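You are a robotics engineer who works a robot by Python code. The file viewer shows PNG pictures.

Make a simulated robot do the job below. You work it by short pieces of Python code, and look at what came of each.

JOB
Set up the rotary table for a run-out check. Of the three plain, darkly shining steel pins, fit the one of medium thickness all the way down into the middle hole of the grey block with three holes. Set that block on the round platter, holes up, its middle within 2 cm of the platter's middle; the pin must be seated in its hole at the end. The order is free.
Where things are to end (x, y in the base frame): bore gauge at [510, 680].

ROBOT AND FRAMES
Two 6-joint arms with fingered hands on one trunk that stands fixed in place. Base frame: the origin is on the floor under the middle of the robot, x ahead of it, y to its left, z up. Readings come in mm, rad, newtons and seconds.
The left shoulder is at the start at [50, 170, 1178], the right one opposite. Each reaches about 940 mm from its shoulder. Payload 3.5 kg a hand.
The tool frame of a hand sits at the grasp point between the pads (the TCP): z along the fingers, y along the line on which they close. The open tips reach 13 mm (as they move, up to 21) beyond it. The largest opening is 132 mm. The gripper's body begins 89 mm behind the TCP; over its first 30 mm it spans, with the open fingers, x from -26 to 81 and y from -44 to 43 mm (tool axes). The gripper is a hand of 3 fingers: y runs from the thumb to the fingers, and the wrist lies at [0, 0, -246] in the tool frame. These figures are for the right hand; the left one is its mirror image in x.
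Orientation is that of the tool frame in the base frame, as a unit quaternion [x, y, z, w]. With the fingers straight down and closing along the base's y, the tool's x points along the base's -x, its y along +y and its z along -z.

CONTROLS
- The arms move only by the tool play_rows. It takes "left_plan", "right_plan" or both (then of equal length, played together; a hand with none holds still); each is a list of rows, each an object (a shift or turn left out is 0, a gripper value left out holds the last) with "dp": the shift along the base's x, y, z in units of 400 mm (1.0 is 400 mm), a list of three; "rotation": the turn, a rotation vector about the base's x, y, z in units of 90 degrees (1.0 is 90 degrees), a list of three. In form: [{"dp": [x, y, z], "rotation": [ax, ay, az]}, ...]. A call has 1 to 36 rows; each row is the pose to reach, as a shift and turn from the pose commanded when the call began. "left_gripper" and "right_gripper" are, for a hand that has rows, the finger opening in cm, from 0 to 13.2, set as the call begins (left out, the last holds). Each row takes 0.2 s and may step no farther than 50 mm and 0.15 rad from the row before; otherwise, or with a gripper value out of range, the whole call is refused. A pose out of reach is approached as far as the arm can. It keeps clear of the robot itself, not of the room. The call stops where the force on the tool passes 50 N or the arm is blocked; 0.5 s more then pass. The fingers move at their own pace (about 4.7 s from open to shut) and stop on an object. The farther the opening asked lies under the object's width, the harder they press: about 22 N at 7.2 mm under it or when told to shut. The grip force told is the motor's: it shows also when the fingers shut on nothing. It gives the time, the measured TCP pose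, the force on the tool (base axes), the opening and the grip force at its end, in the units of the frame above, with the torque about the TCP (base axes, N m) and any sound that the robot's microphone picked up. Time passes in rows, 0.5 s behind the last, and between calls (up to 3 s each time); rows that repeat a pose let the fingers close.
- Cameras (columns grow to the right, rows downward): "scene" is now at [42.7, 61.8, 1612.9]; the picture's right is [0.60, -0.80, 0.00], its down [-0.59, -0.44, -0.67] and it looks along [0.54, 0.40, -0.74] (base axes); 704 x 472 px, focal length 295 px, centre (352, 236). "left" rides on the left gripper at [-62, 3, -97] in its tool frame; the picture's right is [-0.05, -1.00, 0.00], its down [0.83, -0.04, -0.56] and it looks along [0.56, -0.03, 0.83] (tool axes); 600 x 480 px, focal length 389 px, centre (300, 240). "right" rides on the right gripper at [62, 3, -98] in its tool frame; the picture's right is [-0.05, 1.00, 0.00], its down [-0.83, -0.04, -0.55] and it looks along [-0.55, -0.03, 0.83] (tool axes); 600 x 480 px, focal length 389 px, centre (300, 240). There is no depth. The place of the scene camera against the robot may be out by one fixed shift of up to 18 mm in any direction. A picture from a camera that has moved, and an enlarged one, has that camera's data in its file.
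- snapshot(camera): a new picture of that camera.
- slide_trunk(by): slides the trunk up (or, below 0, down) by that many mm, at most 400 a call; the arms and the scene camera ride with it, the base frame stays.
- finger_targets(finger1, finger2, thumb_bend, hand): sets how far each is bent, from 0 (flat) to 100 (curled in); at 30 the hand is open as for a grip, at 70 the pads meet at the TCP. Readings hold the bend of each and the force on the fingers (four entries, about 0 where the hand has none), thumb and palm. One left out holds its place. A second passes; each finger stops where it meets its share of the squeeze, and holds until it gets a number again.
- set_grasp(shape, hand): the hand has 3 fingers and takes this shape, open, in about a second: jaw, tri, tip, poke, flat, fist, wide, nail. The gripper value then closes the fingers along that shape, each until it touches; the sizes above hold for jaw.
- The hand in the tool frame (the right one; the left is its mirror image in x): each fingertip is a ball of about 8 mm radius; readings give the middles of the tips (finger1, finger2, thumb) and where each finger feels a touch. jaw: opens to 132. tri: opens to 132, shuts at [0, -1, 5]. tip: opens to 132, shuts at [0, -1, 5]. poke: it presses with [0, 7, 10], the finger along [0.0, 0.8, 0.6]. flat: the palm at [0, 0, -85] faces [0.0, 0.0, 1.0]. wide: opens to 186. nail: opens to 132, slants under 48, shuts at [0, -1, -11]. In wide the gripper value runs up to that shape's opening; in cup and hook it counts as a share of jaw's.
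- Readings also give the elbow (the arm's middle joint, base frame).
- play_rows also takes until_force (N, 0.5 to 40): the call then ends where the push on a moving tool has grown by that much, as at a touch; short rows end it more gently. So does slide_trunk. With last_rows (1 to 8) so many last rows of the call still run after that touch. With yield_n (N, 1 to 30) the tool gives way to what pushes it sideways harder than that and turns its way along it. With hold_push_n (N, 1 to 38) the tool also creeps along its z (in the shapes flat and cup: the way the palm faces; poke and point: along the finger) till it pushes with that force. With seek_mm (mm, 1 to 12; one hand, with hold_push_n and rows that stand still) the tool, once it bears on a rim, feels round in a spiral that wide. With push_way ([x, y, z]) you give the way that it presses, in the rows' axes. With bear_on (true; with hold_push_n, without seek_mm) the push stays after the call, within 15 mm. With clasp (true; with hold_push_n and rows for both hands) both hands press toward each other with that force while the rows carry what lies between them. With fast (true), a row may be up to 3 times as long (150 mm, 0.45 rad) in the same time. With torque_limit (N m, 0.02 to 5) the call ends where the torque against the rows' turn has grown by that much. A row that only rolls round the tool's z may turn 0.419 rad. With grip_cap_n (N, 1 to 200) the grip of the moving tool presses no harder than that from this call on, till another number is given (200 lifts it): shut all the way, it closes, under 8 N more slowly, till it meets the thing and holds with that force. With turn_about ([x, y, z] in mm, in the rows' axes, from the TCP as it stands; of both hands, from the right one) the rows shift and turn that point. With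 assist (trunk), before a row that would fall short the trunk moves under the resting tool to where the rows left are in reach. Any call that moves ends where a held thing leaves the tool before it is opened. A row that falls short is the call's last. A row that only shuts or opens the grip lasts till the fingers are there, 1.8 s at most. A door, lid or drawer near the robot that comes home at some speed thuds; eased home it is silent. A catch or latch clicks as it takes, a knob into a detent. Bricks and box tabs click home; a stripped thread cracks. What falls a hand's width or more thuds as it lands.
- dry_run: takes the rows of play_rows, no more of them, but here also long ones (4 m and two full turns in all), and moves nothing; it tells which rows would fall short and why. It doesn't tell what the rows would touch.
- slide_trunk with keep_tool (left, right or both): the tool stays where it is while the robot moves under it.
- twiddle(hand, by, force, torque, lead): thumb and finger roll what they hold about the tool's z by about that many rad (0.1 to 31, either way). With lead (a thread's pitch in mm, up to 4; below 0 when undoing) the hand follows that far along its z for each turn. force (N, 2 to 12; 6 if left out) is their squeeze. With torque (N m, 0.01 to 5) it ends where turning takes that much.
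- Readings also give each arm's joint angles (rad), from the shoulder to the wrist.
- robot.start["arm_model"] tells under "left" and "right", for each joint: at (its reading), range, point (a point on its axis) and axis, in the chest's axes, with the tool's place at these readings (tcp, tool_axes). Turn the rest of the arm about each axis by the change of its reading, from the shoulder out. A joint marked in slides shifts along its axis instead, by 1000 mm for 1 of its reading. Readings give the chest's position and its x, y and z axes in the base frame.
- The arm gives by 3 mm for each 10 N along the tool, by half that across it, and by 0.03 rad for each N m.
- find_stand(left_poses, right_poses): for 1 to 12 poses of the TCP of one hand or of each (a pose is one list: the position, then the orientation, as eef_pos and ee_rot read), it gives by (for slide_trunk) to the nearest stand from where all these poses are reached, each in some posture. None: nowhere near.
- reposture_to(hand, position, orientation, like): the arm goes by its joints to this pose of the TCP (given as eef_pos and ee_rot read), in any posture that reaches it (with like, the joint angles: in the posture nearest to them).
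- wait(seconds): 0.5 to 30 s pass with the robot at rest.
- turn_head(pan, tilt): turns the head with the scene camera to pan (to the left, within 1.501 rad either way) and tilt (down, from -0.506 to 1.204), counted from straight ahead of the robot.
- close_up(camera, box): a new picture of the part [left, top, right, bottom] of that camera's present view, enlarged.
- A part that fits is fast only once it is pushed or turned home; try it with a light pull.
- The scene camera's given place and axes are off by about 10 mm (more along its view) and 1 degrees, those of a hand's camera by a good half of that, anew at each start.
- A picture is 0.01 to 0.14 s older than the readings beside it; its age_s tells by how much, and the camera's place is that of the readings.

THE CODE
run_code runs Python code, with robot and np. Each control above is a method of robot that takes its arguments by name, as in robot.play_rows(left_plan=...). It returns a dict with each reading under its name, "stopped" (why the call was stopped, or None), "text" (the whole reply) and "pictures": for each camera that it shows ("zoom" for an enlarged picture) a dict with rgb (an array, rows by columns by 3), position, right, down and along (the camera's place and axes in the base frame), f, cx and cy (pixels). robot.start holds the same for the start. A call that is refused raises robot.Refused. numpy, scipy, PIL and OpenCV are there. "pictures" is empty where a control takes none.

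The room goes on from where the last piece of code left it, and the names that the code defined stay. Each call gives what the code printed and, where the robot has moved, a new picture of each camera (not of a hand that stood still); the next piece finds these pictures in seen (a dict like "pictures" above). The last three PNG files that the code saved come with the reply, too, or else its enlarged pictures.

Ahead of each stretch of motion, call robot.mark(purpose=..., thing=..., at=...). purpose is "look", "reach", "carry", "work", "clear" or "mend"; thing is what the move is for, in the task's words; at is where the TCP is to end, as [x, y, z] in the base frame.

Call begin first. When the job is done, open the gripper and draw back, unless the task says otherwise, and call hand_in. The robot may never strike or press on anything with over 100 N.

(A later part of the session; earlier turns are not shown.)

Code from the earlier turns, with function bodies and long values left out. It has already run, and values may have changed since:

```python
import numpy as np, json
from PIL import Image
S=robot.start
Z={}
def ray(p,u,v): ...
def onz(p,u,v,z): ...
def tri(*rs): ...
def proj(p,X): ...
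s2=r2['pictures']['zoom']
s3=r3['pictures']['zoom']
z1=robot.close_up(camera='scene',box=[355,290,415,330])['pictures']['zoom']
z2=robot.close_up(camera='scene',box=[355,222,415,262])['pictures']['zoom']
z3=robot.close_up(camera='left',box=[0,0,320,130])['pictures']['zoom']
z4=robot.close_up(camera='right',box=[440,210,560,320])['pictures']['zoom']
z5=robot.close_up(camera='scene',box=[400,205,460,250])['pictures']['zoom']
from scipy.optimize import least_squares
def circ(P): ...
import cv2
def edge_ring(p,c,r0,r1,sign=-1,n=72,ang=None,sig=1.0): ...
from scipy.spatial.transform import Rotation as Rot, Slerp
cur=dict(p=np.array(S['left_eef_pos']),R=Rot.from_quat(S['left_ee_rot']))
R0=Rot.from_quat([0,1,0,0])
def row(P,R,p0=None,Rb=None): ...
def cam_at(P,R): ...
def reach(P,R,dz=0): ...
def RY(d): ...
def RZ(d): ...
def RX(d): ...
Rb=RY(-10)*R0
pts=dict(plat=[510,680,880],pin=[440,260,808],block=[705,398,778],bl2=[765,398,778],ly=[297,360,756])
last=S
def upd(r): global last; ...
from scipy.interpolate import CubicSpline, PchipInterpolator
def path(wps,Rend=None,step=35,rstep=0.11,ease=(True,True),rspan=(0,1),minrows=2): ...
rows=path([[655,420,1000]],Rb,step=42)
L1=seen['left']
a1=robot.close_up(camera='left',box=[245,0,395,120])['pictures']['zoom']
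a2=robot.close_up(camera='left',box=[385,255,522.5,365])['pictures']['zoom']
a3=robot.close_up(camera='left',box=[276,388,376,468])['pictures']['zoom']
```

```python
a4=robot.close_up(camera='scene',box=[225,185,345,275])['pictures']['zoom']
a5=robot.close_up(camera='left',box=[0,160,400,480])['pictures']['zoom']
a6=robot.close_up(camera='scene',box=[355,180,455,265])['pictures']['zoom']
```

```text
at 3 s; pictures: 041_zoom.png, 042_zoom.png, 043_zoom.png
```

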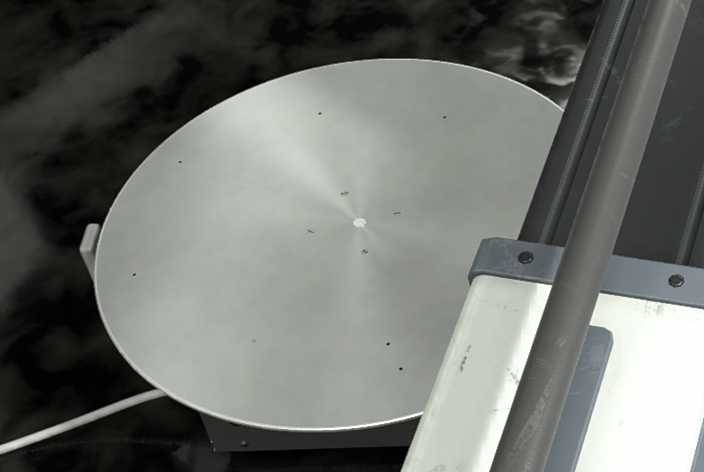

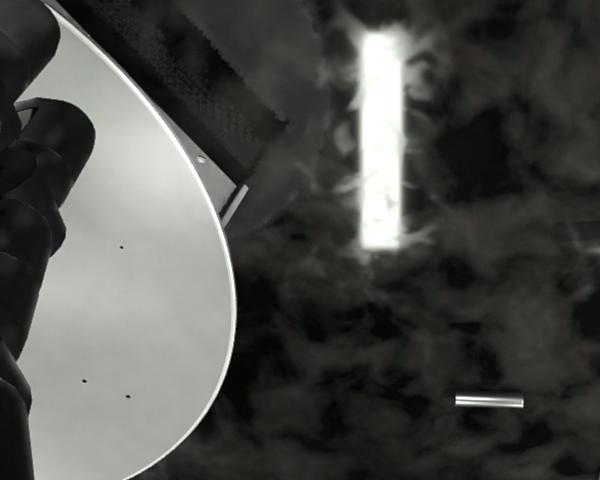

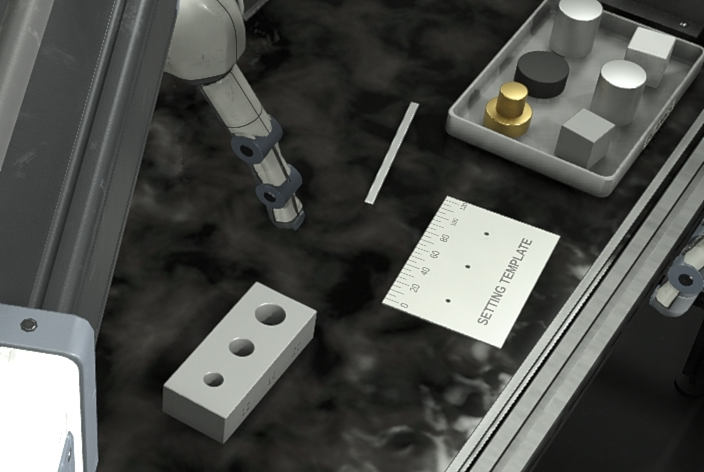

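```python
obs=[]
def ob(n,cam,p,u,v,s=1.0): obs.append((n,cam,{k:p[k] for k in p if k!='rgb'},u,v,s))
ob('ly1','s',s3,173,277,2);ob('ly1','l',Z['a'],168,214,1.5);ob('ly1','l',a3,167,224,1.5)
ob('ly2','s',s3,232,321,2);ob('ly2','l',Z['a'],438,229,2);ob('ly2','l',a3,433,232,1.5)
ob('A','s',a4,388,344);ob('A','l',a5,84,381)
ob('B','s',a4,400.5,369);ob('B','l',a5,128,396.5);ob('B','l',z3,267.5,12.5)
ob('C','s',s2,339,272.5);ob('C','l',a5,121.5,247)
ob('D','s',a4,254,341);ob('D','l',z3,17,15.5)
ob('PC','s',a4,359.5,222.5)
ob('pin','s',z1,263,215);ob('pin','l',a2,256,391)
ob('screw','s',z1,361,297);ob('screw','l',a2,291,190)
ob('bolt','s',z1,504,267);ob('bolt','l',a2,433,79)
ob('h12','s',z2,294.5,310);ob('h12','l',a1,289,288)
ob('h16','s',z2,354,242);ob('h16','l',a1,302,72)
ob('c0','s',z2,321,392);ob('c0','l',a1,406,426)
ob('c1','s',z2,191,324);ob('c1','l',a1,155,413)
for i,(a,b) in enumerate([((271.5,306),(303.5,156)),((308.5,241.5),(288,259)),((344.5,180),(273.5,354.5)),((371,395),(142,107)),((482,184),(116,427)),((148,308),(458,68))]):
    ob('t%d'%i,'s',z5,*a);ob('t%d'%i,'r',z4,*b)
CAL={'s':np.zeros(7),'l':np.zeros(7),'r':np.zeros(7)}
def corr(p,c):
    M=np.array([p['right'],p['down'],p['along']]).T
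    M2=M@Rot.from_rotvec(c[3:6]).as_matrix()
    q=dict(p);q['position']=np.array(p['position'])+M@c[:3];q['right'],q['down'],q['along']=M2.T;q['f']=p['f']*(1+c[6])
    return q
def BA(extra=None,fs=1e-4,verbose=True):
    names=sorted({o[0] for o in obs})
    X0=[]
    for n in names:
        rs=[ray(o[2],o[3],o[4]) for o in obs if o[0]==n]
        X0.append(tri(*rs)[0] if len(rs)>1 else rs[0][0]+rs[0][1]*(820-rs[0][0][2])/rs[0][1][2])
    def unpack(x): return {'s':x[:7],'l':x[7:14],'r':x[14:21]},dict(zip(names,x[21:].reshape(-1,3)))
    def res(x):
        C,X=unpack(x);R=[]
        for n,cam,p,u,v,s in obs:
            R+=list((proj(corr(p,C[cam]),X[n])-[u,v])/p['f']/(0.0008*s))
        R+=list(C['s'][:3]/12)+list(C['s'][3:6]/0.012)+[C['s'][6]/fs]
        for k in 'lr': R+=list(C[k][:3]/4)+list(C[k][3:6]/0.007)+[C[k][6]/fs]
        if extra: R+=extra(X)
        return np.array(R)
    sol=least_squares(res,np.r_[np.zeros(21),np.ravel(X0)],x_scale='jac')
    C,X=unpack(sol.x);cov=np.linalg.pinv(sol.jac.T@sol.jac);sd=np.sqrt(np.diag(cov))
    if verbose:
        print('cost',sol.cost)
        for k in C: print(k,C[k][:3],np.degrees(C[k][3:6]),C[k][6])
        for i,n in enumerate(names): print(n,X[n],sd[21+3*i:24+3*i],[sol.fun[2*j:2*j+2].round(1).tolist() for j,o in enumerate(obs) if o[0]==n])
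    return C,X
def extra(X):
    R=[(X[k][2]-X['B'][2])/0.5 for k in ('A','C','D','PC')]
    R+=list((X['PC'][:2]-[510,680])/4)
    R+=[(X[k][2]-X['h16'][2])/0.3 for k in ('h12','c0','c1')]
    R+=[(X['t%d'%i][2]-X['t0'][2])/0.3 for i in range(1,6)]
    R+=[(X['ly1'][2]-X['ly2'][2])/0.5,(X['ly1'][2]-6-X['t0'][2]+2)/1.5]
    return R
C,X=BA(extra)
C2,X2=BA(extra,fs=0.02)
```

```text
cost 3171.776998284432
s [ -54.87  -95.1  -112.68] [-2.87  3.14  5.72] -1.4220962748839847e-05
l [ 42.11 -85.96   9.46] [-11.86  -6.89   4.25] 9.80770676910074e-06
r [-20.64 -13.48 -23.32] [ 1.53 -1.74  2.16] -4.626750709672672e-06
A [445.44 650.55 878.4 ] [2.67 2.69 3.85] [[-7.2, 2.1], [1.9, -5.1]]
B [414.05 640.4  873.47] [2.66 2.63 3.84] [[-29.3, 15.3], [-9.2, 2.6], [10.5, -8.7]]
C [553.15 587.52 867.56] [2.53 2.63 3.82] [[16.9, 1.5], [-4.1, 5.8]]
D [418.12 746.48 872.07] [2.71 2.78 3.88] [[-0.9, -11.8], [1.6, 0.9]]
PC [531.34 734.42 874.28] [2.7  2.76 3.87] [[2.2, 4.0]]
bolt [485.09 221.32 731.72] [2.76 2.91 4.14] [[-8.0, -0.1], [2.7, -0.9]]
c0 [680.37 372.85 754.9 ] [2.59 2.66 4.15] [[3.5, -0.1], [-0.7, 0.4]]
c1 [685.37 422.49 754.84] [2.59 2.69 4.16] [[8.1, 1.2], [-1.9, 0.9]]
h12 [707.28 394.81 754.98] [2.57 2.65 4.16] [[5.4, 1.6], [-1.3, 0.3]]
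h16 [742.7  390.86 754.97] [2.57 2.63 4.15] [[3.0, 3.4], [-0.9, -0.2]]
ly1 [276.35 419.98 790.25] [2.8  2.94 4.06] [[10.5, -13.6], [-14.0, 5.8], [17.2, -5.5]]
ly2 [268.   367.7  789.13] [2.83 2.98 4.07] [[5.9, -14.5], [-6.0, 6.7], [6.8, -1.2]]
pin [440.49 273.97 793.6 ] [2.76 2.81 3.96] [[5.3, 0.8], [-1.9, 0.6]]
screw [452.8  252.77 737.94] [2.77 2.91 4.11] [[-4.7, -0.5], [1.8, -0.6]]
t0 [844.06 267.04 783.45] [3.79 2.71 4.22] [[2.4, -0.6], [0.7, -0.5]]
t1 [881.45 268.5  783.46] [4.04 2.74 4.23] [[-0.3, 0.4], [-0.0, 0.2]]
t2 [918.81 269.82 783.53] [4.3  2.79 4.23] [[-2.8, 1.1], [-0.8, 0.7]]
t3 [822.39 218.4  783.43] [3.67 2.61 4.23] [[0.5, -3.4], [-0.4, -1.2]]
t4 [944.35 223.63 783.65] [4.51 2.74 4.23] [[-7.2, -0.6], [-2.9, 0.7]]
t5 [818.76 305.61 783.16] [3.67 2.82 4.22] [[6.8, 1.3], [2.5, -0.1]]
cost 3035.659655180032
s [-36.89 -70.17  20.42] [-2.18  2.28  5.89] -0.1359336252264354
l [ 41.12 -81.16  -3.89] [-12.72  -6.06   4.45] 0.03725415465413001
r [-28.33 -16.29 -17.9 ] [ 2.05 -2.81  2.49] -0.07963561849400738
A [433.93 648.76 882.68] [2.83 2.71 4.31] [[-7.1, 2.2], [1.7, -5.0]]
B [403.53 638.04 878.02] [2.8  2.65 4.3 ] [[-28.8, 14.4], [-10.4, 1.0], [11.4, -8.2]]
C [542.42 586.38 872.26] [2.66 2.66 4.27] [[17.1, 0.9], [-3.9, 6.0]]
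D [406.89 744.21 876.15] [2.86 2.79 4.33] [[2.8, -11.2], [0.8, 1.8]]
PC [520.34 737.76 878.83] [2.81 2.79 4.32] [[2.8, 3.7]]
bolt [472.48 217.7  739.99] [2.98 2.94 4.68] [[-7.3, -0.1], [2.6, -0.8]]
c0 [669.21 369.85 759.35] [2.73 2.68 4.71] [[2.6, -0.6], [-0.5, 0.4]]
c1 [674.26 419.78 759.33] [2.72 2.7  4.72] [[7.7, 1.1], [-1.7, 0.8]]
h12 [696.6  392.05 759.46] [2.7  2.67 4.72] [[4.5, 1.3], [-1.0, 0.3]]
h16 [732.7  388.18 759.44] [2.68 2.65 4.72] [[1.9, 3.2], [-0.6, -0.2]]
ly1 [264.36 416.02 798.66] [3.15 2.96 4.69] [[8.5, -11.8], [-14.1, 4.3], [17.5, -3.7]]
ly2 [256.42 363.92 797.73] [3.16 3.   4.7 ] [[3.9, -11.9], [-6.3, 5.1], [7.3, -0.6]]
pin [428.9  270.84 802.23] [2.98 2.83 4.51] [[5.2, 0.8], [-1.9, 0.6]]
screw [440.41 249.33 746.36] [2.99 2.93 4.66] [[-4.4, -0.4], [1.7, -0.5]]
t0 [831.88 260.07 792.66] [4.01 2.76 4.89] [[2.3, -0.6], [0.7, -0.4]]
t1 [870.4  261.58 792.69] [4.23 2.8  4.9 ] [[-0.7, 0.4], [-0.2, 0.2]]
t2 [909.08 262.96 792.78] [4.49 2.85 4.9 ] [[-3.6, 0.9], [-1.2, 0.7]]
t3 [809.3  210.43 792.59] [3.9  2.66 4.9 ] [[1.6, -3.1], [0.1, -1.2]]
t4 [935.41 215.46 792.89] [4.7  2.8  4.91] [[-7.3, -1.0], [-3.1, 0.5]]
t5 [806.23 299.31 792.36] [3.9  2.87 4.9 ] [[6.5, 1.5], [2.4, -0.0]]
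at 3 s; pictures: none, as the robot has not moved
```

```python
def full(p,u,v,f0,c): return np.array([(u-p['cx'])/p['f']*f0+c[0],(v-p['cy'])/p['f']*f0+c[1]])
print([full(s2,*a,294.9,(352,236)) for a in [(242,317),(251,335.5),(284,147)]])
print([full(a4,*a,294.9,(352,236)) for a in [(388,344),(400.5,369),(444,117)]])
for n in sorted({o[0] for o in obs}):
    O=[o for o in obs if o[0]==n]
    for i in range(len(O)):
        for j in range(i):
            x,e=tri(ray(*O[i][2:5]),ray(*O[j][2:5]));print(n,O[i][1],O[j][1],i,j,x,round(e[0],1))
for k in (a1,a2,a3,a5,z3,L1): print(k['f'],k['cx'],k['cy'],k['position'],k['right'],k['down'],k['along'])
```

```text
[array([292.03, 250.59]), array([294.32, 255.3 ]), array([302.71, 207.37])]
[array([291.86, 250.59]), array([294.25, 255.35]), array([302.54, 207.31])]
A l s 1 0 [424.29 601.35 864.19] 10.6
B l s 1 0 [413.45 579.59 864.71] 9.8
B l s 2 0 [415.37 646.43 822.06] 48.5
B l l 2 1 [382.63 645.29 846.61] 37.0
C l s 1 0 [512.48 569.84 859.41] 8.8
D l s 1 0 [396.66 766.43 807.78] 51.7
bolt l s 1 0 [504.06 213.03 739.25] 4.7
c0 l s 1 0 [668.31 379.98 746.04] 3.7
c1 l s 1 0 [669.09 433.6  740.67] 1.1
h12 l s 1 0 [695.12 407.45 741.47] 3.4
h16 l s 1 0 [735.72 408.38 737.81] 4.5
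ly1 l s 1 0 [287.9  387.67 731.64] 4.7
ly1 l s 2 0 [279.13 388.67 746.95] 3.8
ly1 l l 2 1 [299.9  394.56 766.14] 1.0
ly2 l s 1 0 [288.19 331.02 736.44] 5.6
ly2 l s 2 0 [279.66 332.74 748.06] 2.2
ly2 l l 2 1 [299.9  339.63 766.12] 0.6
pin l s 1 0 [449.46 263.11 792.97] 2.8
screw l s 1 0 [471.33 240.66 739.98] 3.3
t0 r s 1 0 [907.87 333.71 705.27] 14.0
t1 r s 1 0 [946.82 336.37 709.55] 14.7
t2 r s 1 0 [983.12 337.85 715.93] 15.4
t3 r s 1 0 [899.3  283.96 689.26] 11.9
t4 r s 1 0 [1022.08  292.17  709.17] 15.3
t5 r s 1 0 [871.13 370.97 711.98] 14.0
1556.9 220.0 960.0 [ 700.3  422.2 1109.5] [ 0.05 -1.    0.01] [-0.91 -0.05  0.41] [-0.41 -0.03 -0.91]
1698.4 -370.9 -65.5 [ 700.3  422.2 1109.5] [ 0.05 -1.    0.01] [-0.91 -0.05  0.41] [-0.41 -0.03 -0.91]
2335.4 144.0 -888.0 [ 700.3  422.2 1109.5] [ 0.05 -1.    0.01] [-0.91 -0.05  0.41] [-0.41 -0.03 -0.91]
583.8 450.0 120.0 [ 700.3  422.2 1109.5] [ 0.05 -1.    0.01] [-0.91 -0.05  0.41] [-0.41 -0.03 -0.91]
729.8 562.5 450.0 [ 419.3  545.4 1247.8] [ 0.05 -1.    0.  ] [-0.83 -0.04  0.56] [-0.56 -0.03 -0.83]
389.2 300.0 240.0 [ 700.3  422.2 1109.5] [ 0.05 -1.    0.01] [-0.91 -0.05  0.41] [-0.41 -0.03 -0.91]
at 3 s; pictures: none, as the robot has not moved
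```

```python
obs[:]=[o for o in obs if not (abs(o[2]['f']-729.8)<1)]
ob('D','l',z3,267.5,12.5);ob('E','l',z3,17,15.5);ob('E','s',a4,134,274.5)
def extra(X):
    R=[(X[k][2]-X['B'][2])/0.5 for k in ('A','C','D','E','PC')]
    R+=list((X['PC'][:2]-[510,680])/4)
    R+=[(X[k][2]-X['h16'][2])/0.3 for k in ('h12','c0','c1')]
    R+=[(X['t%d'%i][2]-X['t0'][2])/0.3 for i in range(1,6)]
    R+=[(X['ly1'][2]-X['ly2'][2])/0.5,(X['ly1'][2]-6-X['t0'][2]+2)/1.5]
    return R
C2,X2=BA(extra,fs=0.02)
C,X=BA(extra)
```

```text
cost 5.142206939537963
s [ 10.78 -16.21  -6.93] [0.59 0.09 0.5 ] -0.0024999722214097335
l [ 3.97 -0.62  1.22] [0.06 0.21 0.19] 0.0035697834156307837
r [ 0.6  -1.12 -0.38] [ 0.12 -0.02 -0.01] -0.0009484642268441641
A [443.24 592.87 882.64] [2.83 2.74 4.49] [[-0.2, -0.3], [0.1, 0.0]]
B [432.92 572.06 882.67] [2.85 2.72 4.49] [[-0.1, -0.1], [0.0, -0.0]]
C [529.31 558.83 882.74] [2.71 2.67 4.46] [[0.2, 0.5], [-0.1, -0.0]]
D [394.94 663.67 882.63] [2.8  2.74 4.53] [[-0.5, -0.3], [0.1, -0.1]]
E [388.38 770.31 882.62] [2.9  2.95 4.53] [[-0.1, 0.1], [0.5, -0.2]]
PC [509.79 683.8  882.72] [2.79 2.76 4.51] [[0.2, 0.2]]
bolt [518.25 216.71 760.32] [2.8  2.9  5.05] [[0.2, -0.0], [-0.1, 0.0]]
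c0 [673.78 376.38 784.41] [2.69 2.65 5.03] [[-0.1, 0.1], [0.0, -0.0]]
c1 [673.66 425.82 784.36] [2.7  2.66 5.03] [[-0.5, -0.6], [0.2, 0.0]]
h12 [697.51 401.19 784.42] [2.71 2.63 5.04] [[0.1, 0.2], [-0.0, -0.0]]
h16 [733.5  401.34 784.4 ] [2.75 2.62 5.03] [[-0.2, 0.3], [0.0, -0.1]]
ly1 [299.64 388.8  763.21] [3.04 3.06 5.39] [[-0.1, 0.1], [0.3, -0.0], [-0.3, 0.1]]
ly2 [299.56 333.9  763.27] [3.03 3.1  5.39] [[0.1, 0.3], [-0.4, -0.3], [0.2, 0.1]]
pin [466.85 266.1  811.37] [2.8  2.84 4.83] [[0.3, 0.0], [-0.1, 0.1]]
screw [486.94 243.85 760.83] [2.82 2.9  5.05] [[0.0, -0.0], [-0.0, 0.0]]
t0 [881.54 313.8  759.14] [4.2  2.9  5.56] [[0.1, -0.3], [-0.0, -0.1]]
t1 [921.22 318.04 759.14] [4.44 2.96 5.57] [[-0.1, -0.1], [-0.0, -0.0]]
t2 [961.06 322.23 759.15] [4.72 3.03 5.57] [[-0.3, -0.1], [-0.1, -0.0]]
t3 [861.31 261.95 759.13] [4.1  2.75 5.57] [[0.2, 0.3], [0.2, 0.1]]
t4 [991.06 276.23 759.14] [4.95 2.95 5.57] [[-0.1, 0.2], [0.0, 0.1]]
t5 [852.35 351.7  759.13] [4.06 3.02 5.56] [[0.2, -0.0], [0.1, -0.0]]
cost 5.286465677388396
s [ 10.55 -17.03  -9.01] [0.57 0.1  0.5 ] -3.0177184991801597e-07
l [ 4.09 -0.71  1.86] [0.05 0.18 0.21] 5.6920192981537e-07
r [ 0.87 -0.95 -0.64] [ 0.1   0.02 -0.  ] -1.0450082937543562e-07
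A [443.66 592.91 883.23] [2.67 2.73 3.81] [[-0.1, -0.3], [0.1, 0.0]]
B [433.33 572.12 883.27] [2.7  2.71 3.8 ] [[-0.1, -0.1], [0.0, -0.0]]
C [529.72 558.77 883.31] [2.56 2.65 3.8 ] [[0.3, 0.5], [-0.1, -0.0]]
D [395.3  663.62 883.25] [2.68 2.73 3.83] [[-0.5, -0.2], [0.2, -0.1]]
E [388.8  770.21 883.22] [2.76 2.94 3.84] [[-0.1, 0.1], [0.3, -0.2]]
PC [510.16 683.69 883.32] [2.67 2.75 3.83] [[0.2, 0.2]]
bolt [518.55 216.92 761.08] [2.68 2.85 4.13] [[0.2, -0.0], [-0.1, 0.0]]
c0 [673.99 376.48 785.18] [2.57 2.64 4.16] [[-0.0, 0.1], [-0.0, -0.0]]
c1 [673.89 425.85 785.13] [2.58 2.66 4.16] [[-0.4, -0.7], [0.2, 0.0]]
h12 [697.69 401.24 785.19] [2.58 2.63 4.17] [[0.1, 0.2], [-0.1, -0.0]]
h16 [733.61 401.38 785.17] [2.62 2.61 4.16] [[-0.1, 0.3], [0.0, -0.1]]
ly1 [300.11 389.02 764.2 ] [2.84 3.02 4.11] [[-0.1, -0.1], [0.3, 0.1], [-0.2, -0.0]]
ly2 [300.   334.13 764.26] [2.85 3.06 4.13] [[0.0, 0.2], [-0.4, -0.2], [0.3, 0.0]]
pin [467.17 266.31 812.06] [2.67 2.8  3.97] [[0.3, 0.0], [-0.1, 0.0]]
screw [487.25 244.05 761.59] [2.69 2.86 4.12] [[0.0, -0.0], [-0.0, 0.0]]
t0 [881.34 313.91 760.11] [3.96 2.86 4.28] [[0.1, -0.3], [-0.0, -0.1]]
t1 [920.94 318.15 760.11] [4.23 2.91 4.29] [[-0.1, -0.1], [-0.0, -0.0]]
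t2 [960.72 322.34 760.12] [4.52 2.98 4.29] [[-0.3, -0.1], [-0.1, -0.0]]
t3 [861.13 262.14 760.11] [3.83 2.71 4.29] [[0.2, 0.3], [0.2, 0.1]]
t4 [990.65 276.42 760.11] [4.76 2.9  4.29] [[-0.1, 0.2], [-0.0, 0.1]]
t5 [852.2  351.75 760.1 ] [3.81 2.98 4.28] [[0.2, -0.0], [0.1, -0.0]]
at 3 s; pictures: none, as the robot has not moved
```

```python
Rb=RY(-14)*R0
G=np.array([730.5,401.4,785])
print(reach(G,Rb))
pre=G-Rb.apply([0,0,1])*75
robot.mark(purpose='reach',thing='grey block with three holes',at=G.tolist())
rows=path([pre],Rb,step=32)
print(len(rows))
m2=upd(robot.play_rows(left_plan=rows,left_gripper=8.0))
print(m2['left_fingertips'])
```

```text
679.5396557013746
8
t 5.4 stop None pos [709.7, 399.4, 857.6] rot [ -0.11 -14.36  -0.23] F [-0.4, 0.4, -0.6] T [0.0, 0.01, 0.0] w 78.2 g 0.1 chest [2.1, 0.9, 1176.1]
[[-12.4, 46.1, 5.0], [12.5, 46.8, 4.7], [0.7, -49.4, 4.1]]
at 5 s; pictures: scene, left
```

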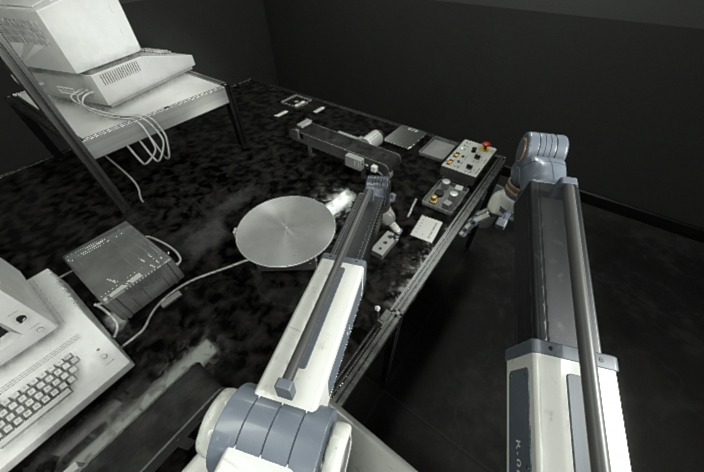

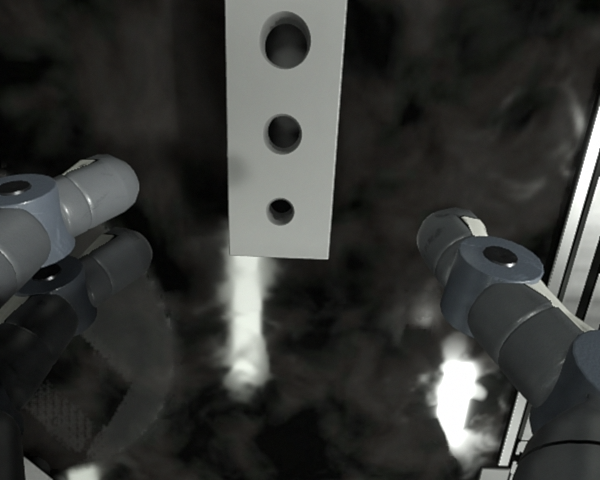

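```python
rr=robot.close_up(camera='left',box=[180,100,392.5,270]);b1=rr['pictures']['zoom']
print(rr['text'])
b2=robot.close_up(camera='left',box=[30,140,230,300])['pictures']['zoom']
b3=robot.close_up(camera='left',box=[390,190,515,290])['pictures']['zoom']
for n in ('h16','h12','c0','c1'): print(n,proj(corr(b1,C['l']),X[n]))
```

```text
2.82 times; it has an f, cx and cy of its own
h16 [296.91  91.06]
h12 [291.42 310.06]
c0 [427.27 444.51]
c1 [147.92 435.66]
at 5 s; pictures: 046_zoom.png, 047_zoom.png, 048_zoom.png
```

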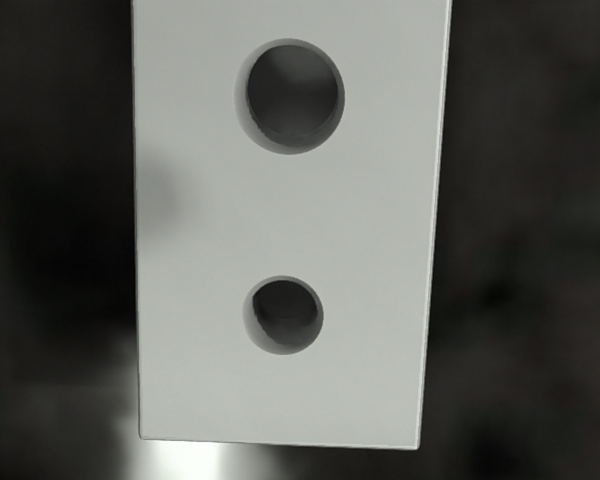

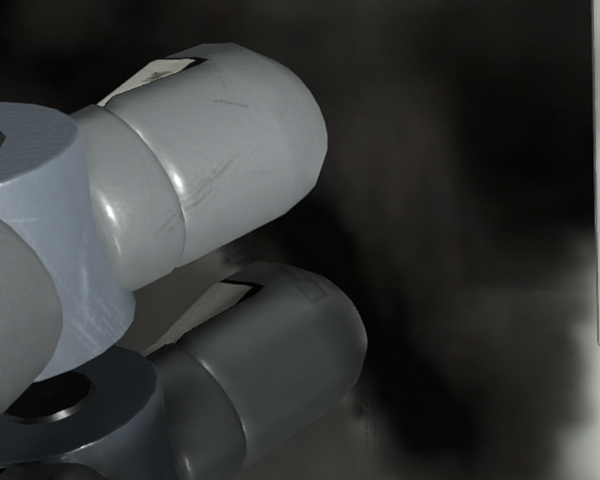

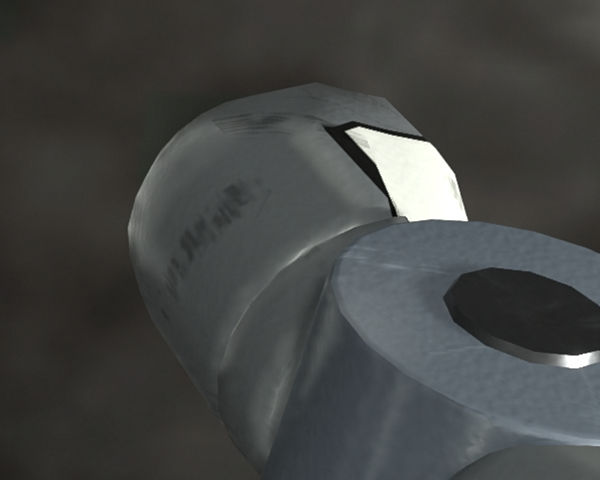

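```python
ob('h16','l',b1,289.5,96.5);ob('h12','l',b1,283.5,315);ob('c0','l',b1,419,449);ob('c1','l',b1,139,439)
C,X=BA(extra)
for c,r0,r1 in (((289.5,96.5),48,64),((283.5,315),34,46)):
    pass
pc=corr(b1,C['l'])
print('hole16 dia',np.linalg.norm(onz(pc,234,96,X['h16'][2])-onz(pc,345,96,X['h16'][2])),np.linalg.norm(onz(pc,289,38,X['h16'][2])-onz(pc,289,155,X['h16'][2])))
print('hole12 dia',np.linalg.norm(onz(pc,243,315,X['h16'][2])-onz(pc,324,315,X['h16'][2])))
def overlay_tips(p,m,c,name,sc=2):
    im=cv2.resize(p['rgb'],None,fx=sc,fy=sc,interpolation=cv2.INTER_CUBIC).copy()
    R=Rot.from_quat(m['left_ee_rot']);P=np.array(m['left_eef_pos'])
    for cc,col in ((np.zeros(7),(255,0,0)),(c,(0,255,0))):
        q=corr(p,cc)
        for t in m['left_fingertips']:
            W=P+R.apply(t);d=W-q['position'];d/=np.linalg.norm(d);e1=np.cross(d,[1,0,0]);e1/=np.linalg.norm(e1);e2=np.cross(d,e1)
            pts=np.array([proj(q,W+8*(np.cos(a)*e1+np.sin(a)*e2))*sc for a in np.linspace(0,6.283,50)])
            cv2.polylines(im,[pts.astype(np.int32)],True,col,1)
    Image.fromarray(im).save(name)
overlay_tips(seen['left'],m2,C['l'],'ov.png')
```

```text
cost 9.682695856590804
s [  6.31 -12.33  -9.11] [0.84 0.24 0.66] 1.4014728679140742e-07
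l [ 5.89 -0.92  3.01] [-0.06 -0.41  0.17] 3.7819040667915974e-08
r [ 1.12 -1.3  -1.08] [0.13 0.02 0.07] -2.017862956243765e-07
A [442.66 594.75 883.54] [2.57 2.62 3.7 ] [[-0.4, -0.4], [0.1, -0.1]]
B [432.32 573.87 883.49] [2.58 2.61 3.69] [[-0.2, -0.1], [0.1, -0.0]]
C [529.09 560.04 883.4 ] [2.5  2.59 3.67] [[0.8, 0.5], [-0.2, 0.1]]
D [394.74 665.06 883.5 ] [2.48 2.58 3.73] [[-0.2, -0.0], [0.0, -0.0]]
E [388.72 772.24 883.45] [2.53 2.64 3.74] [[-0.1, 0.1], [0.4, -0.1]]
PC [509.84 685.37 883.56] [2.56 2.66 3.72] [[0.2, 0.3]]
bolt [517.25 219.36 759.1 ] [2.61 2.64 3.87] [[-0.2, 0.0], [0.1, -0.0]]
c0 [673.1  378.13 785.45] [2.49 2.53 3.7 ] [[-0.1, -0.4], [-0.4, -0.1], [0.3, 0.1]]
c1 [673.17 427.33 785.43] [2.49 2.55 3.7 ] [[-0.4, -0.9], [-0.6, -0.2], [0.5, 0.2]]
h12 [696.69 402.59 785.52] [2.47 2.54 3.71] [[0.1, 0.1], [-0.2, 0.3], [0.1, -0.2]]
h16 [732.4  402.5  785.48] [2.46 2.54 3.71] [[-0.2, 0.4], [0.3, 0.4], [-0.2, -0.3]]
ly1 [298.13 392.02 762.79] [2.63 2.66 3.98] [[-0.6, 0.4], [0.7, 0.0], [-0.6, -0.2]]
ly2 [298.05 337.13 762.78] [2.64 2.69 3.99] [[-0.4, 0.6], [0.3, -0.5], [-0.2, 0.2]]
pin [466.03 268.32 810.36] [2.61 2.63 3.8 ] [[0.7, 0.0], [-0.3, 0.1]]
screw [486.01 246.49 759.8 ] [2.62 2.63 3.88] [[-0.2, 0.0], [0.1, -0.0]]
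t0 [882.09 315.18 758.64] [3.84 2.76 4.16] [[0.2, -0.3], [0.0, -0.1]]
t1 [921.87 319.38 758.64] [4.09 2.81 4.17] [[-0.1, -0.0], [-0.1, 0.0]]
t2 [961.81 323.52 758.65] [4.37 2.88 4.17] [[-0.4, -0.1], [-0.2, 0.0]]
t3 [861.7  263.23 758.62] [3.72 2.63 4.17] [[0.5, 0.2], [0.2, -0.0]]
t4 [991.75 277.36 758.64] [4.6  2.81 4.18] [[-0.2, 0.2], [-0.0, 0.1]]
t5 [852.92 353.22 758.63] [3.69 2.87 4.17] [[0.2, 0.0], [0.1, -0.0]]
hole16 dia 17.5158171241498 17.879973424196617
hole12 dia 13.659172587684218
at 5 s; pictures: ov.png
```

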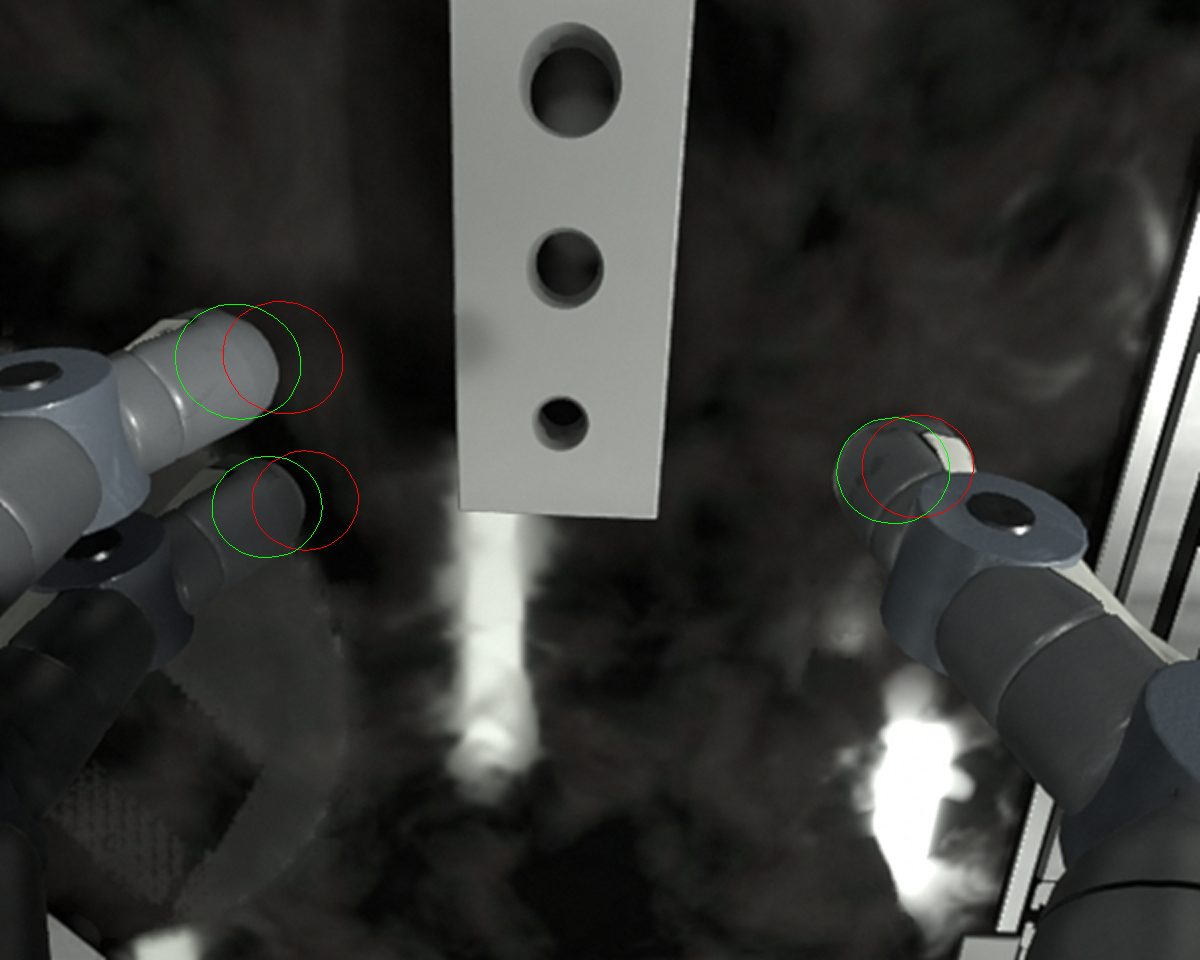

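```python
G=np.array([731.0,401.3,777.5])
robot.mark(purpose='reach',thing='grey block with three holes',at=G.tolist())
rows=path([G],Rb,step=22)
print(len(rows))
m3=upd(robot.play_rows(left_plan=rows))
print(m3['left_fingertips'],m3['left_finger forces'])
```

```text
7
t 7.2 stop None pos [732.6, 401.6, 777.6] rot [  0.   -14.14   0.23] F [0.8, 0.3, 0.1] T [-0.01, 0.0, 0.01] w 78.9 g 0.0 chest [2.1, 0.9, 1176.1]
[[-12.4, 46.1, 5.0], [12.5, 46.8, 4.7], [0.7, -49.4, 4.1]] [0.1, 0.0, 0.1, 0.0, 0.1, 0.0]
at 7 s; pictures: scene, left
```

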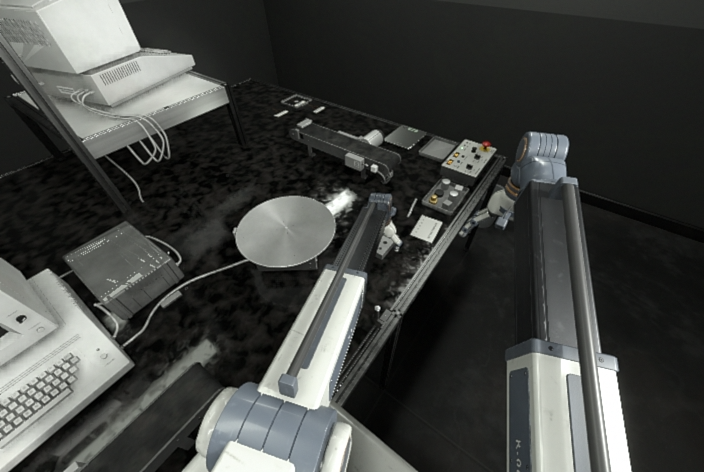

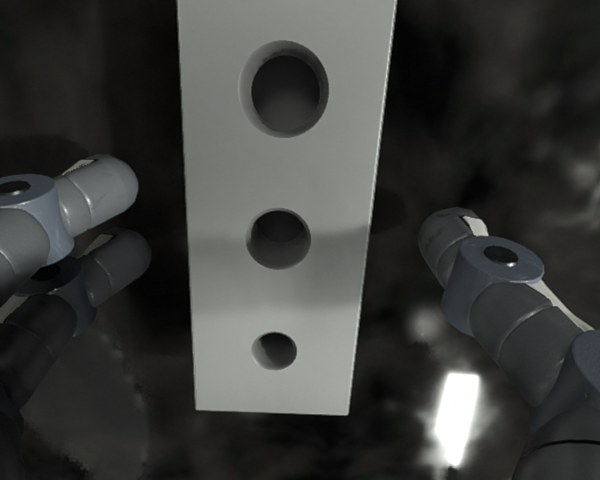

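```python
L3=seen['left']
c1_=robot.close_up(camera='left',box=[140,195,427.5,425])['pictures']['zoom']
m4=upd(robot.play_rows(left_plan=[{}],left_gripper=3.8))
print(m4['text'])
```

```text
t 8.6 stop None pos [732.7, 401.8, 777.6] rot [  0.   -14.14   0.23] F [0.7, -0.3, 0.2] T [0.06, 0.0, 0.0] w 45.6 g 22.0 chest [2.2, 1.0, 1176.1]
time_s: 8.6
left_eef_pos: [732.7, 401.8, 777.6]
left_ee_rot: [-0.002, 0.992, 0.0, 0.123]
left_contact_force: [0.7, -0.3, 0.2]
left_mean force: [0.22, 0.17, -0.04]
left_ft_torque: [0.06, 0.0, 0.0]
left_width: 45.6
left_grip_force: 22.0
left_shape: jaw
left_bend: [56.0, 56.0, 56.0]
left_finger forces: [10.1, 10.1, 0.0, 0.0, 19.6, 0.1]
left_fingertips: [[-12.5, 31.5, 5.6], [11.5, 30.3, 5.2], [0.5, -31.0, 3.3]]
left_touch: [[-12.0, 24.8, 4.7], [11.6, 24.5, 4.4], [-0.5, -24.7, 2.8]]
left_joint angles: [0.356, 1.333, 0.0, 0.262, 0.094, -1.103, 1.185]
left_elbow: [579.1, 366.7, 1041.8]
right_eef_pos: [641.1, 59.9, 1085.5]
right_ee_rot: [0.0, 1.0, -0.001, -0.001]
right_contact_force: [-0.1, 0.5, -0.4]
right_mean force: [-0.21, 0.09, -0.08]
right_ft_torque: [0.0, -0.03, -0.01]
right_width: 131.8
right_grip_force: 0.0
right_shape: jaw
right_bend: [30.0, 30.0, 30.0]
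right_finger forces: [0.0, 0.0, 0.1, 0.0, 0.1, 0.0]
right_fingertips: [[12.2, 74.2, 4.9], [-12.3, 73.5, 4.8], [-0.3, -74.6, 3.9]]
right_joint angles: [-0.372, 1.81, 0.0, 0.232, 0.0, -1.812, -1.199]
right_elbow: [547.8, 22.2, 1310.5]
left joints allow a turn about the tool's z of: [4.189, -1.745]
trunk travel left (down, up): [-663.0, 47.0]
chest position: [2.2, 1.0, 1176.1]
chest axes: [[1.0, 0.0, -0.0013], [0.0, 1.0, -0.0007], [0.0013, 0.0007, 1.0]]
head pan, tilt: [0.639, 0.831]
at 9 s; pictures: scene, left, 051_zoom.png
```

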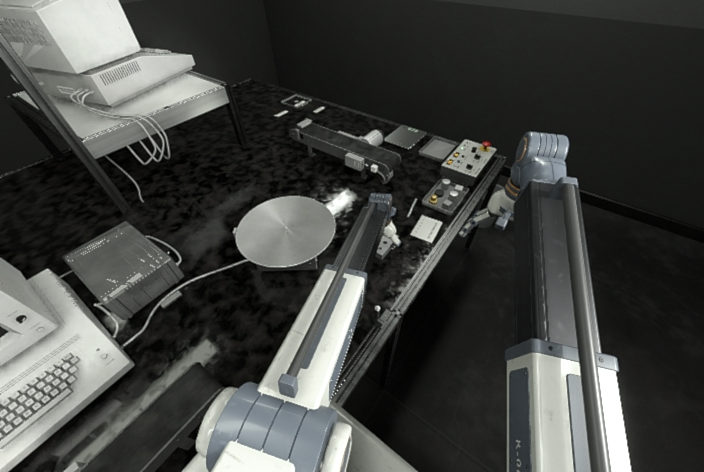

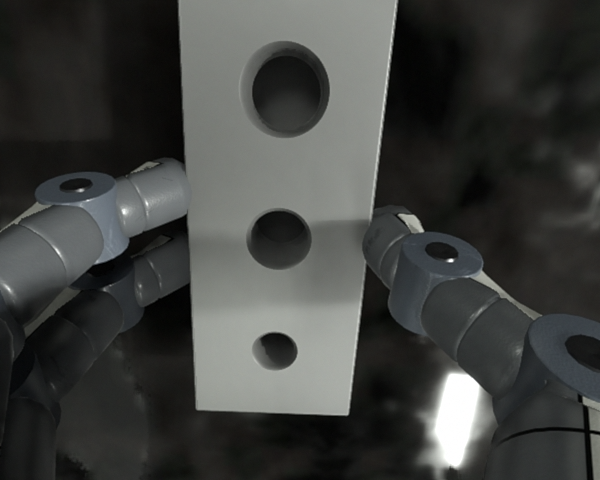

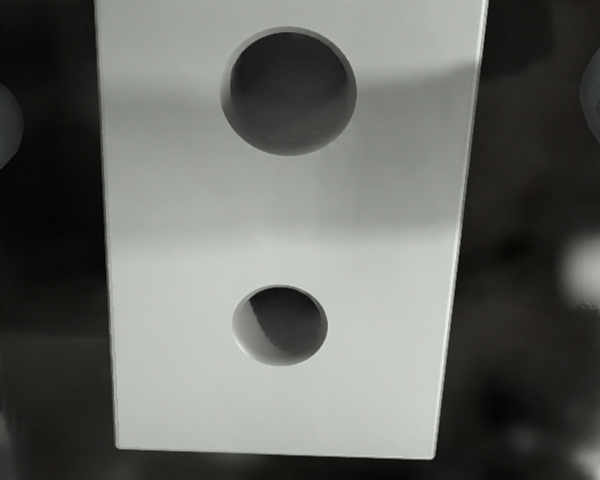

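```python
ob('h16','l',c1_,288.5,92);ob('h12','l',c1_,280,326);ob('c0','l',c1_,435,459);ob('c1','l',c1_,116,448)
def extra(X):
    R=[(X[k][2]-X['B'][2])/0.5 for k in ('A','C','D','E','PC')]
    R+=list((X['PC'][:2]-[510,680])/4)
    R+=[(X[k][2]-X['h16'][2])/0.3 for k in ('h12','c0','c1')]
    R+=[(X['t%d'%i][2]-X['t0'][2])/0.3 for i in range(1,6)]
    R+=[(X['ly1'][2]-X['ly2'][2])/0.5,(X['ly1'][2]-6-X['t0'][2]+2)/1.5]
    R+=[(X['h16'][1]-402.0)/0.5]
    return R
C,X=BA(extra)
L4=seen['left']
robot.mark(purpose='carry',thing='grey block with three holes',at=[510,682,904])
rows=path([[732,402,800],[724,412,860]],None,step=22)
print(len(rows))
m5=upd(robot.play_rows(left_plan=rows))
print(m5['left_touch'],m5['left_finger forces'])
```

```text
cost 94.84915678979053
s [ 0.35 -0.47 -7.1 ] [0.67 0.36 1.05] -2.285209013609398e-08
l [ 8.91 -0.85 18.87] [ 0.22 -1.15  0.16] 4.5637848490184516e-07
r [-1.69 -8.51  2.05] [ 0.85 -0.4  -0.18] 8.59309895478723e-07
A [435.89 596.94 868.15] [2.49 0.84 2.83] [[-0.8, -0.6], [0.3, -0.2]]
B [425.55 575.8  868.02] [2.49 0.82 2.82] [[-0.2, -0.3], [0.1, 0.0]]
C [522.83 561.53 867.87] [2.44 0.75 2.8 ] [[0.5, -0.0], [-0.1, 0.1]]
D [388.27 667.07 868.08] [2.41 0.67 2.87] [[0.5, 0.4], [-0.2, 0.1]]
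E [382.9  776.07 867.98] [2.47 0.86 2.88] [[-0.0, 0.1], [0.2, -0.2]]
PC [504.32 687.24 868.06] [2.49 1.39 2.86] [[0.5, 0.1]]
bolt [509.88 219.39 738.56] [2.47 0.89 2.84] [[-0.7, 0.1], [0.2, -0.1]]
c0 [667.24 377.27 766.  ] [2.39 0.52 2.35] [[0.3, 0.4], [3.3, 1.6], [-2.1, -1.3], [-0.0, 0.1]]
c1 [667.39 427.85 766.38] [2.4  0.52 2.35] [[-0.9, -0.8], [0.4, 2.0], [-3.6, -1.1], [2.3, -0.3]]
h12 [691.27 402.43 766.13] [2.39 0.5  2.33] [[0.0, 0.4], [1.6, 2.0], [-4.1, -1.2], [1.9, -0.1]]
h16 [728.09 402.17 765.9 ] [2.37 0.49 2.32] [[0.1, 0.2], [2.3, -0.4], [-4.4, -3.5], [1.9, 2.6]]
ly1 [289.66 394.14 743.48] [2.48 0.87 3.04] [[-0.2, 0.8], [-0.3, -0.3], [0.2, -0.0]]
ly2 [289.59 339.1  743.36] [2.49 0.96 3.04] [[-0.0, 0.6], [-0.5, -1.1], [0.2, 0.8]]
pin [458.64 268.7  791.15] [2.49 0.86 2.86] [[0.8, 0.0], [-0.3, 0.1]]
screw [478.53 246.93 739.5 ] [2.49 0.87 2.87] [[-0.5, 0.0], [0.2, -0.1]]
t0 [876.83 312.93 739.41] [3.54 1.21 3.31] [[0.1, -0.4], [-0.0, -0.1]]
t1 [916.78 316.86 739.42] [3.78 1.26 3.33] [[-0.2, -0.1], [-0.1, -0.0]]
t2 [956.8  320.7  739.43] [4.03 1.33 3.33] [[-0.5, -0.1], [-0.2, 0.0]]
t3 [856.49 260.54 739.39] [3.43 1.14 3.33] [[0.8, -0.1], [0.3, -0.2]]
t4 [986.99 273.93 739.41] [4.24 1.31 3.33] [[0.0, -0.1], [-0.0, -0.0]]
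t5 [847.32 351.62 739.42] [3.42 1.34 3.32] [[-0.2, 0.2], [-0.0, 0.1]]
7
t 10.2 stop stopped in row 7 (left hand): the held thing left the tool; the commanded pose is now the measured one pos [723.6, 412.9, 858.7] rot [  0.   -14.14   0.23] F [-0.1, 0.6, -0.6] T [-0.03, 0.03, 0.04] w 36.8 g 0.1 chest [2.0, 0.9, 1176.2]
Traceback (most recent call last):
  File "code20", line 17, in <module>
    print(m5['left_touch'],m5['left_finger forces'])
          ~~^^^^^^^^^^^^^^
KeyError: 'left_touch'
at 10 s; pictures: scene, left
```

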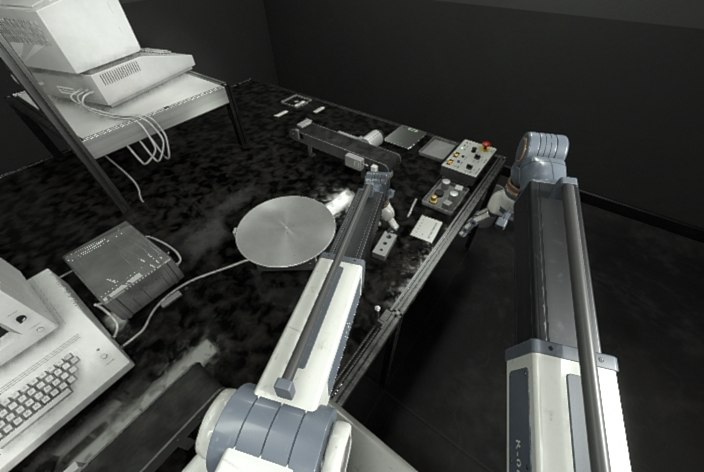

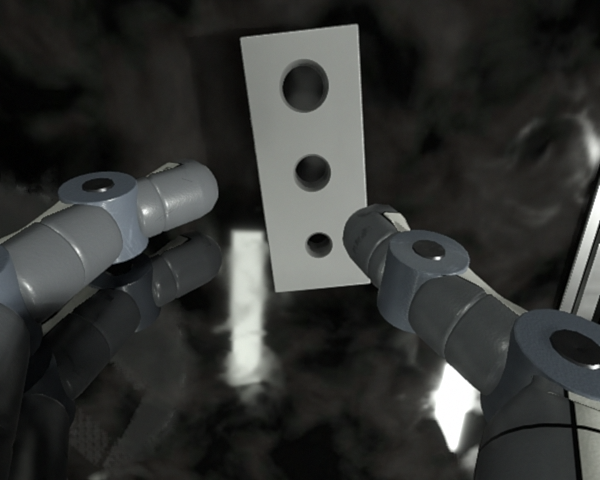

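```python
print(m5['text'])
L5=seen['left']
d1=robot.close_up(camera='left',box=[130,15,486.25,300])['pictures']['zoom']
Image.fromarray(cv2.resize(L4['rgb'][120:360,0:600],None,fx=2.3,fy=2.3,interpolation=cv2.INTER_CUBIC)).save('g.png')
Image.fromarray(d1['rgb']).save('d1.png')
d2=robot.close_up(camera='scene',box=[355,222,415,262])['pictures']['zoom']
Image.fromarray(d2['rgb']).save('d2.png')
```

```text
time_s: 10.2
left_eef_pos: [723.6, 412.9, 858.7]
left_ee_rot: [-0.002, 0.992, 0.0, 0.123]
left_contact_force: [-0.1, 0.6, -0.6]
left_ft_torque: [-0.03, 0.03, 0.04]
left_width: 36.8
left_grip_force: 0.1
left_shape: jaw
left_bend: [59.0, 59.0, 59.0]
left_finger forces: [0.0, 0.1, 0.1, 0.0, 0.1, 0.1]
left_fingertips: [[-13.1, 25.7, 5.3], [11.3, 25.2, 5.3], [0.2, -26.5, 4.3]]
left_joint angles: [0.375, 1.45, 0.0, 0.243, 0.096, -1.222, 1.176]
left_elbow: [572.1, 376.1, 1110.8]
right_eef_pos: [641.3, 59.8, 1085.1]
right_ee_rot: [0.0, 1.0, -0.001, -0.001]
right_contact_force: [-0.1, -0.6, 0.0]
right_ft_torque: [-0.01, -0.03, -0.02]
right_width: 131.8
right_grip_force: 0.1
right_shape: jaw
right_bend: [30.0, 30.0, 30.0]
right_finger forces: [0.0, 0.0, 0.1, 0.1, 0.1, 0.0]
right_fingertips: [[12.2, 74.2, 4.9], [-12.3, 73.5, 4.8], [-0.3, -74.6, 3.9]]
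right_joint angles: [-0.372, 1.81, 0.0, 0.232, 0.0, -1.812, -1.199]
right_elbow: [550.7, 25.4, 1310.1]
left joints allow a turn about the tool's z of: [4.189, -1.745]
trunk travel left (down, up): [-663.0, 47.0]
chest position: [2.0, 0.9, 1176.2]
chest axes: [[1.0, 0.0, -0.0011], [0.0, 1.0, -0.0006], [0.0011, 0.0006, 1.0]]
head pan, tilt: [0.639, 0.831]
stopped in row 7 (left hand): the held thing left the tool; the commanded pose is now the measured one
at 10 s; pictures: g.png, d1.png, d2.png
```

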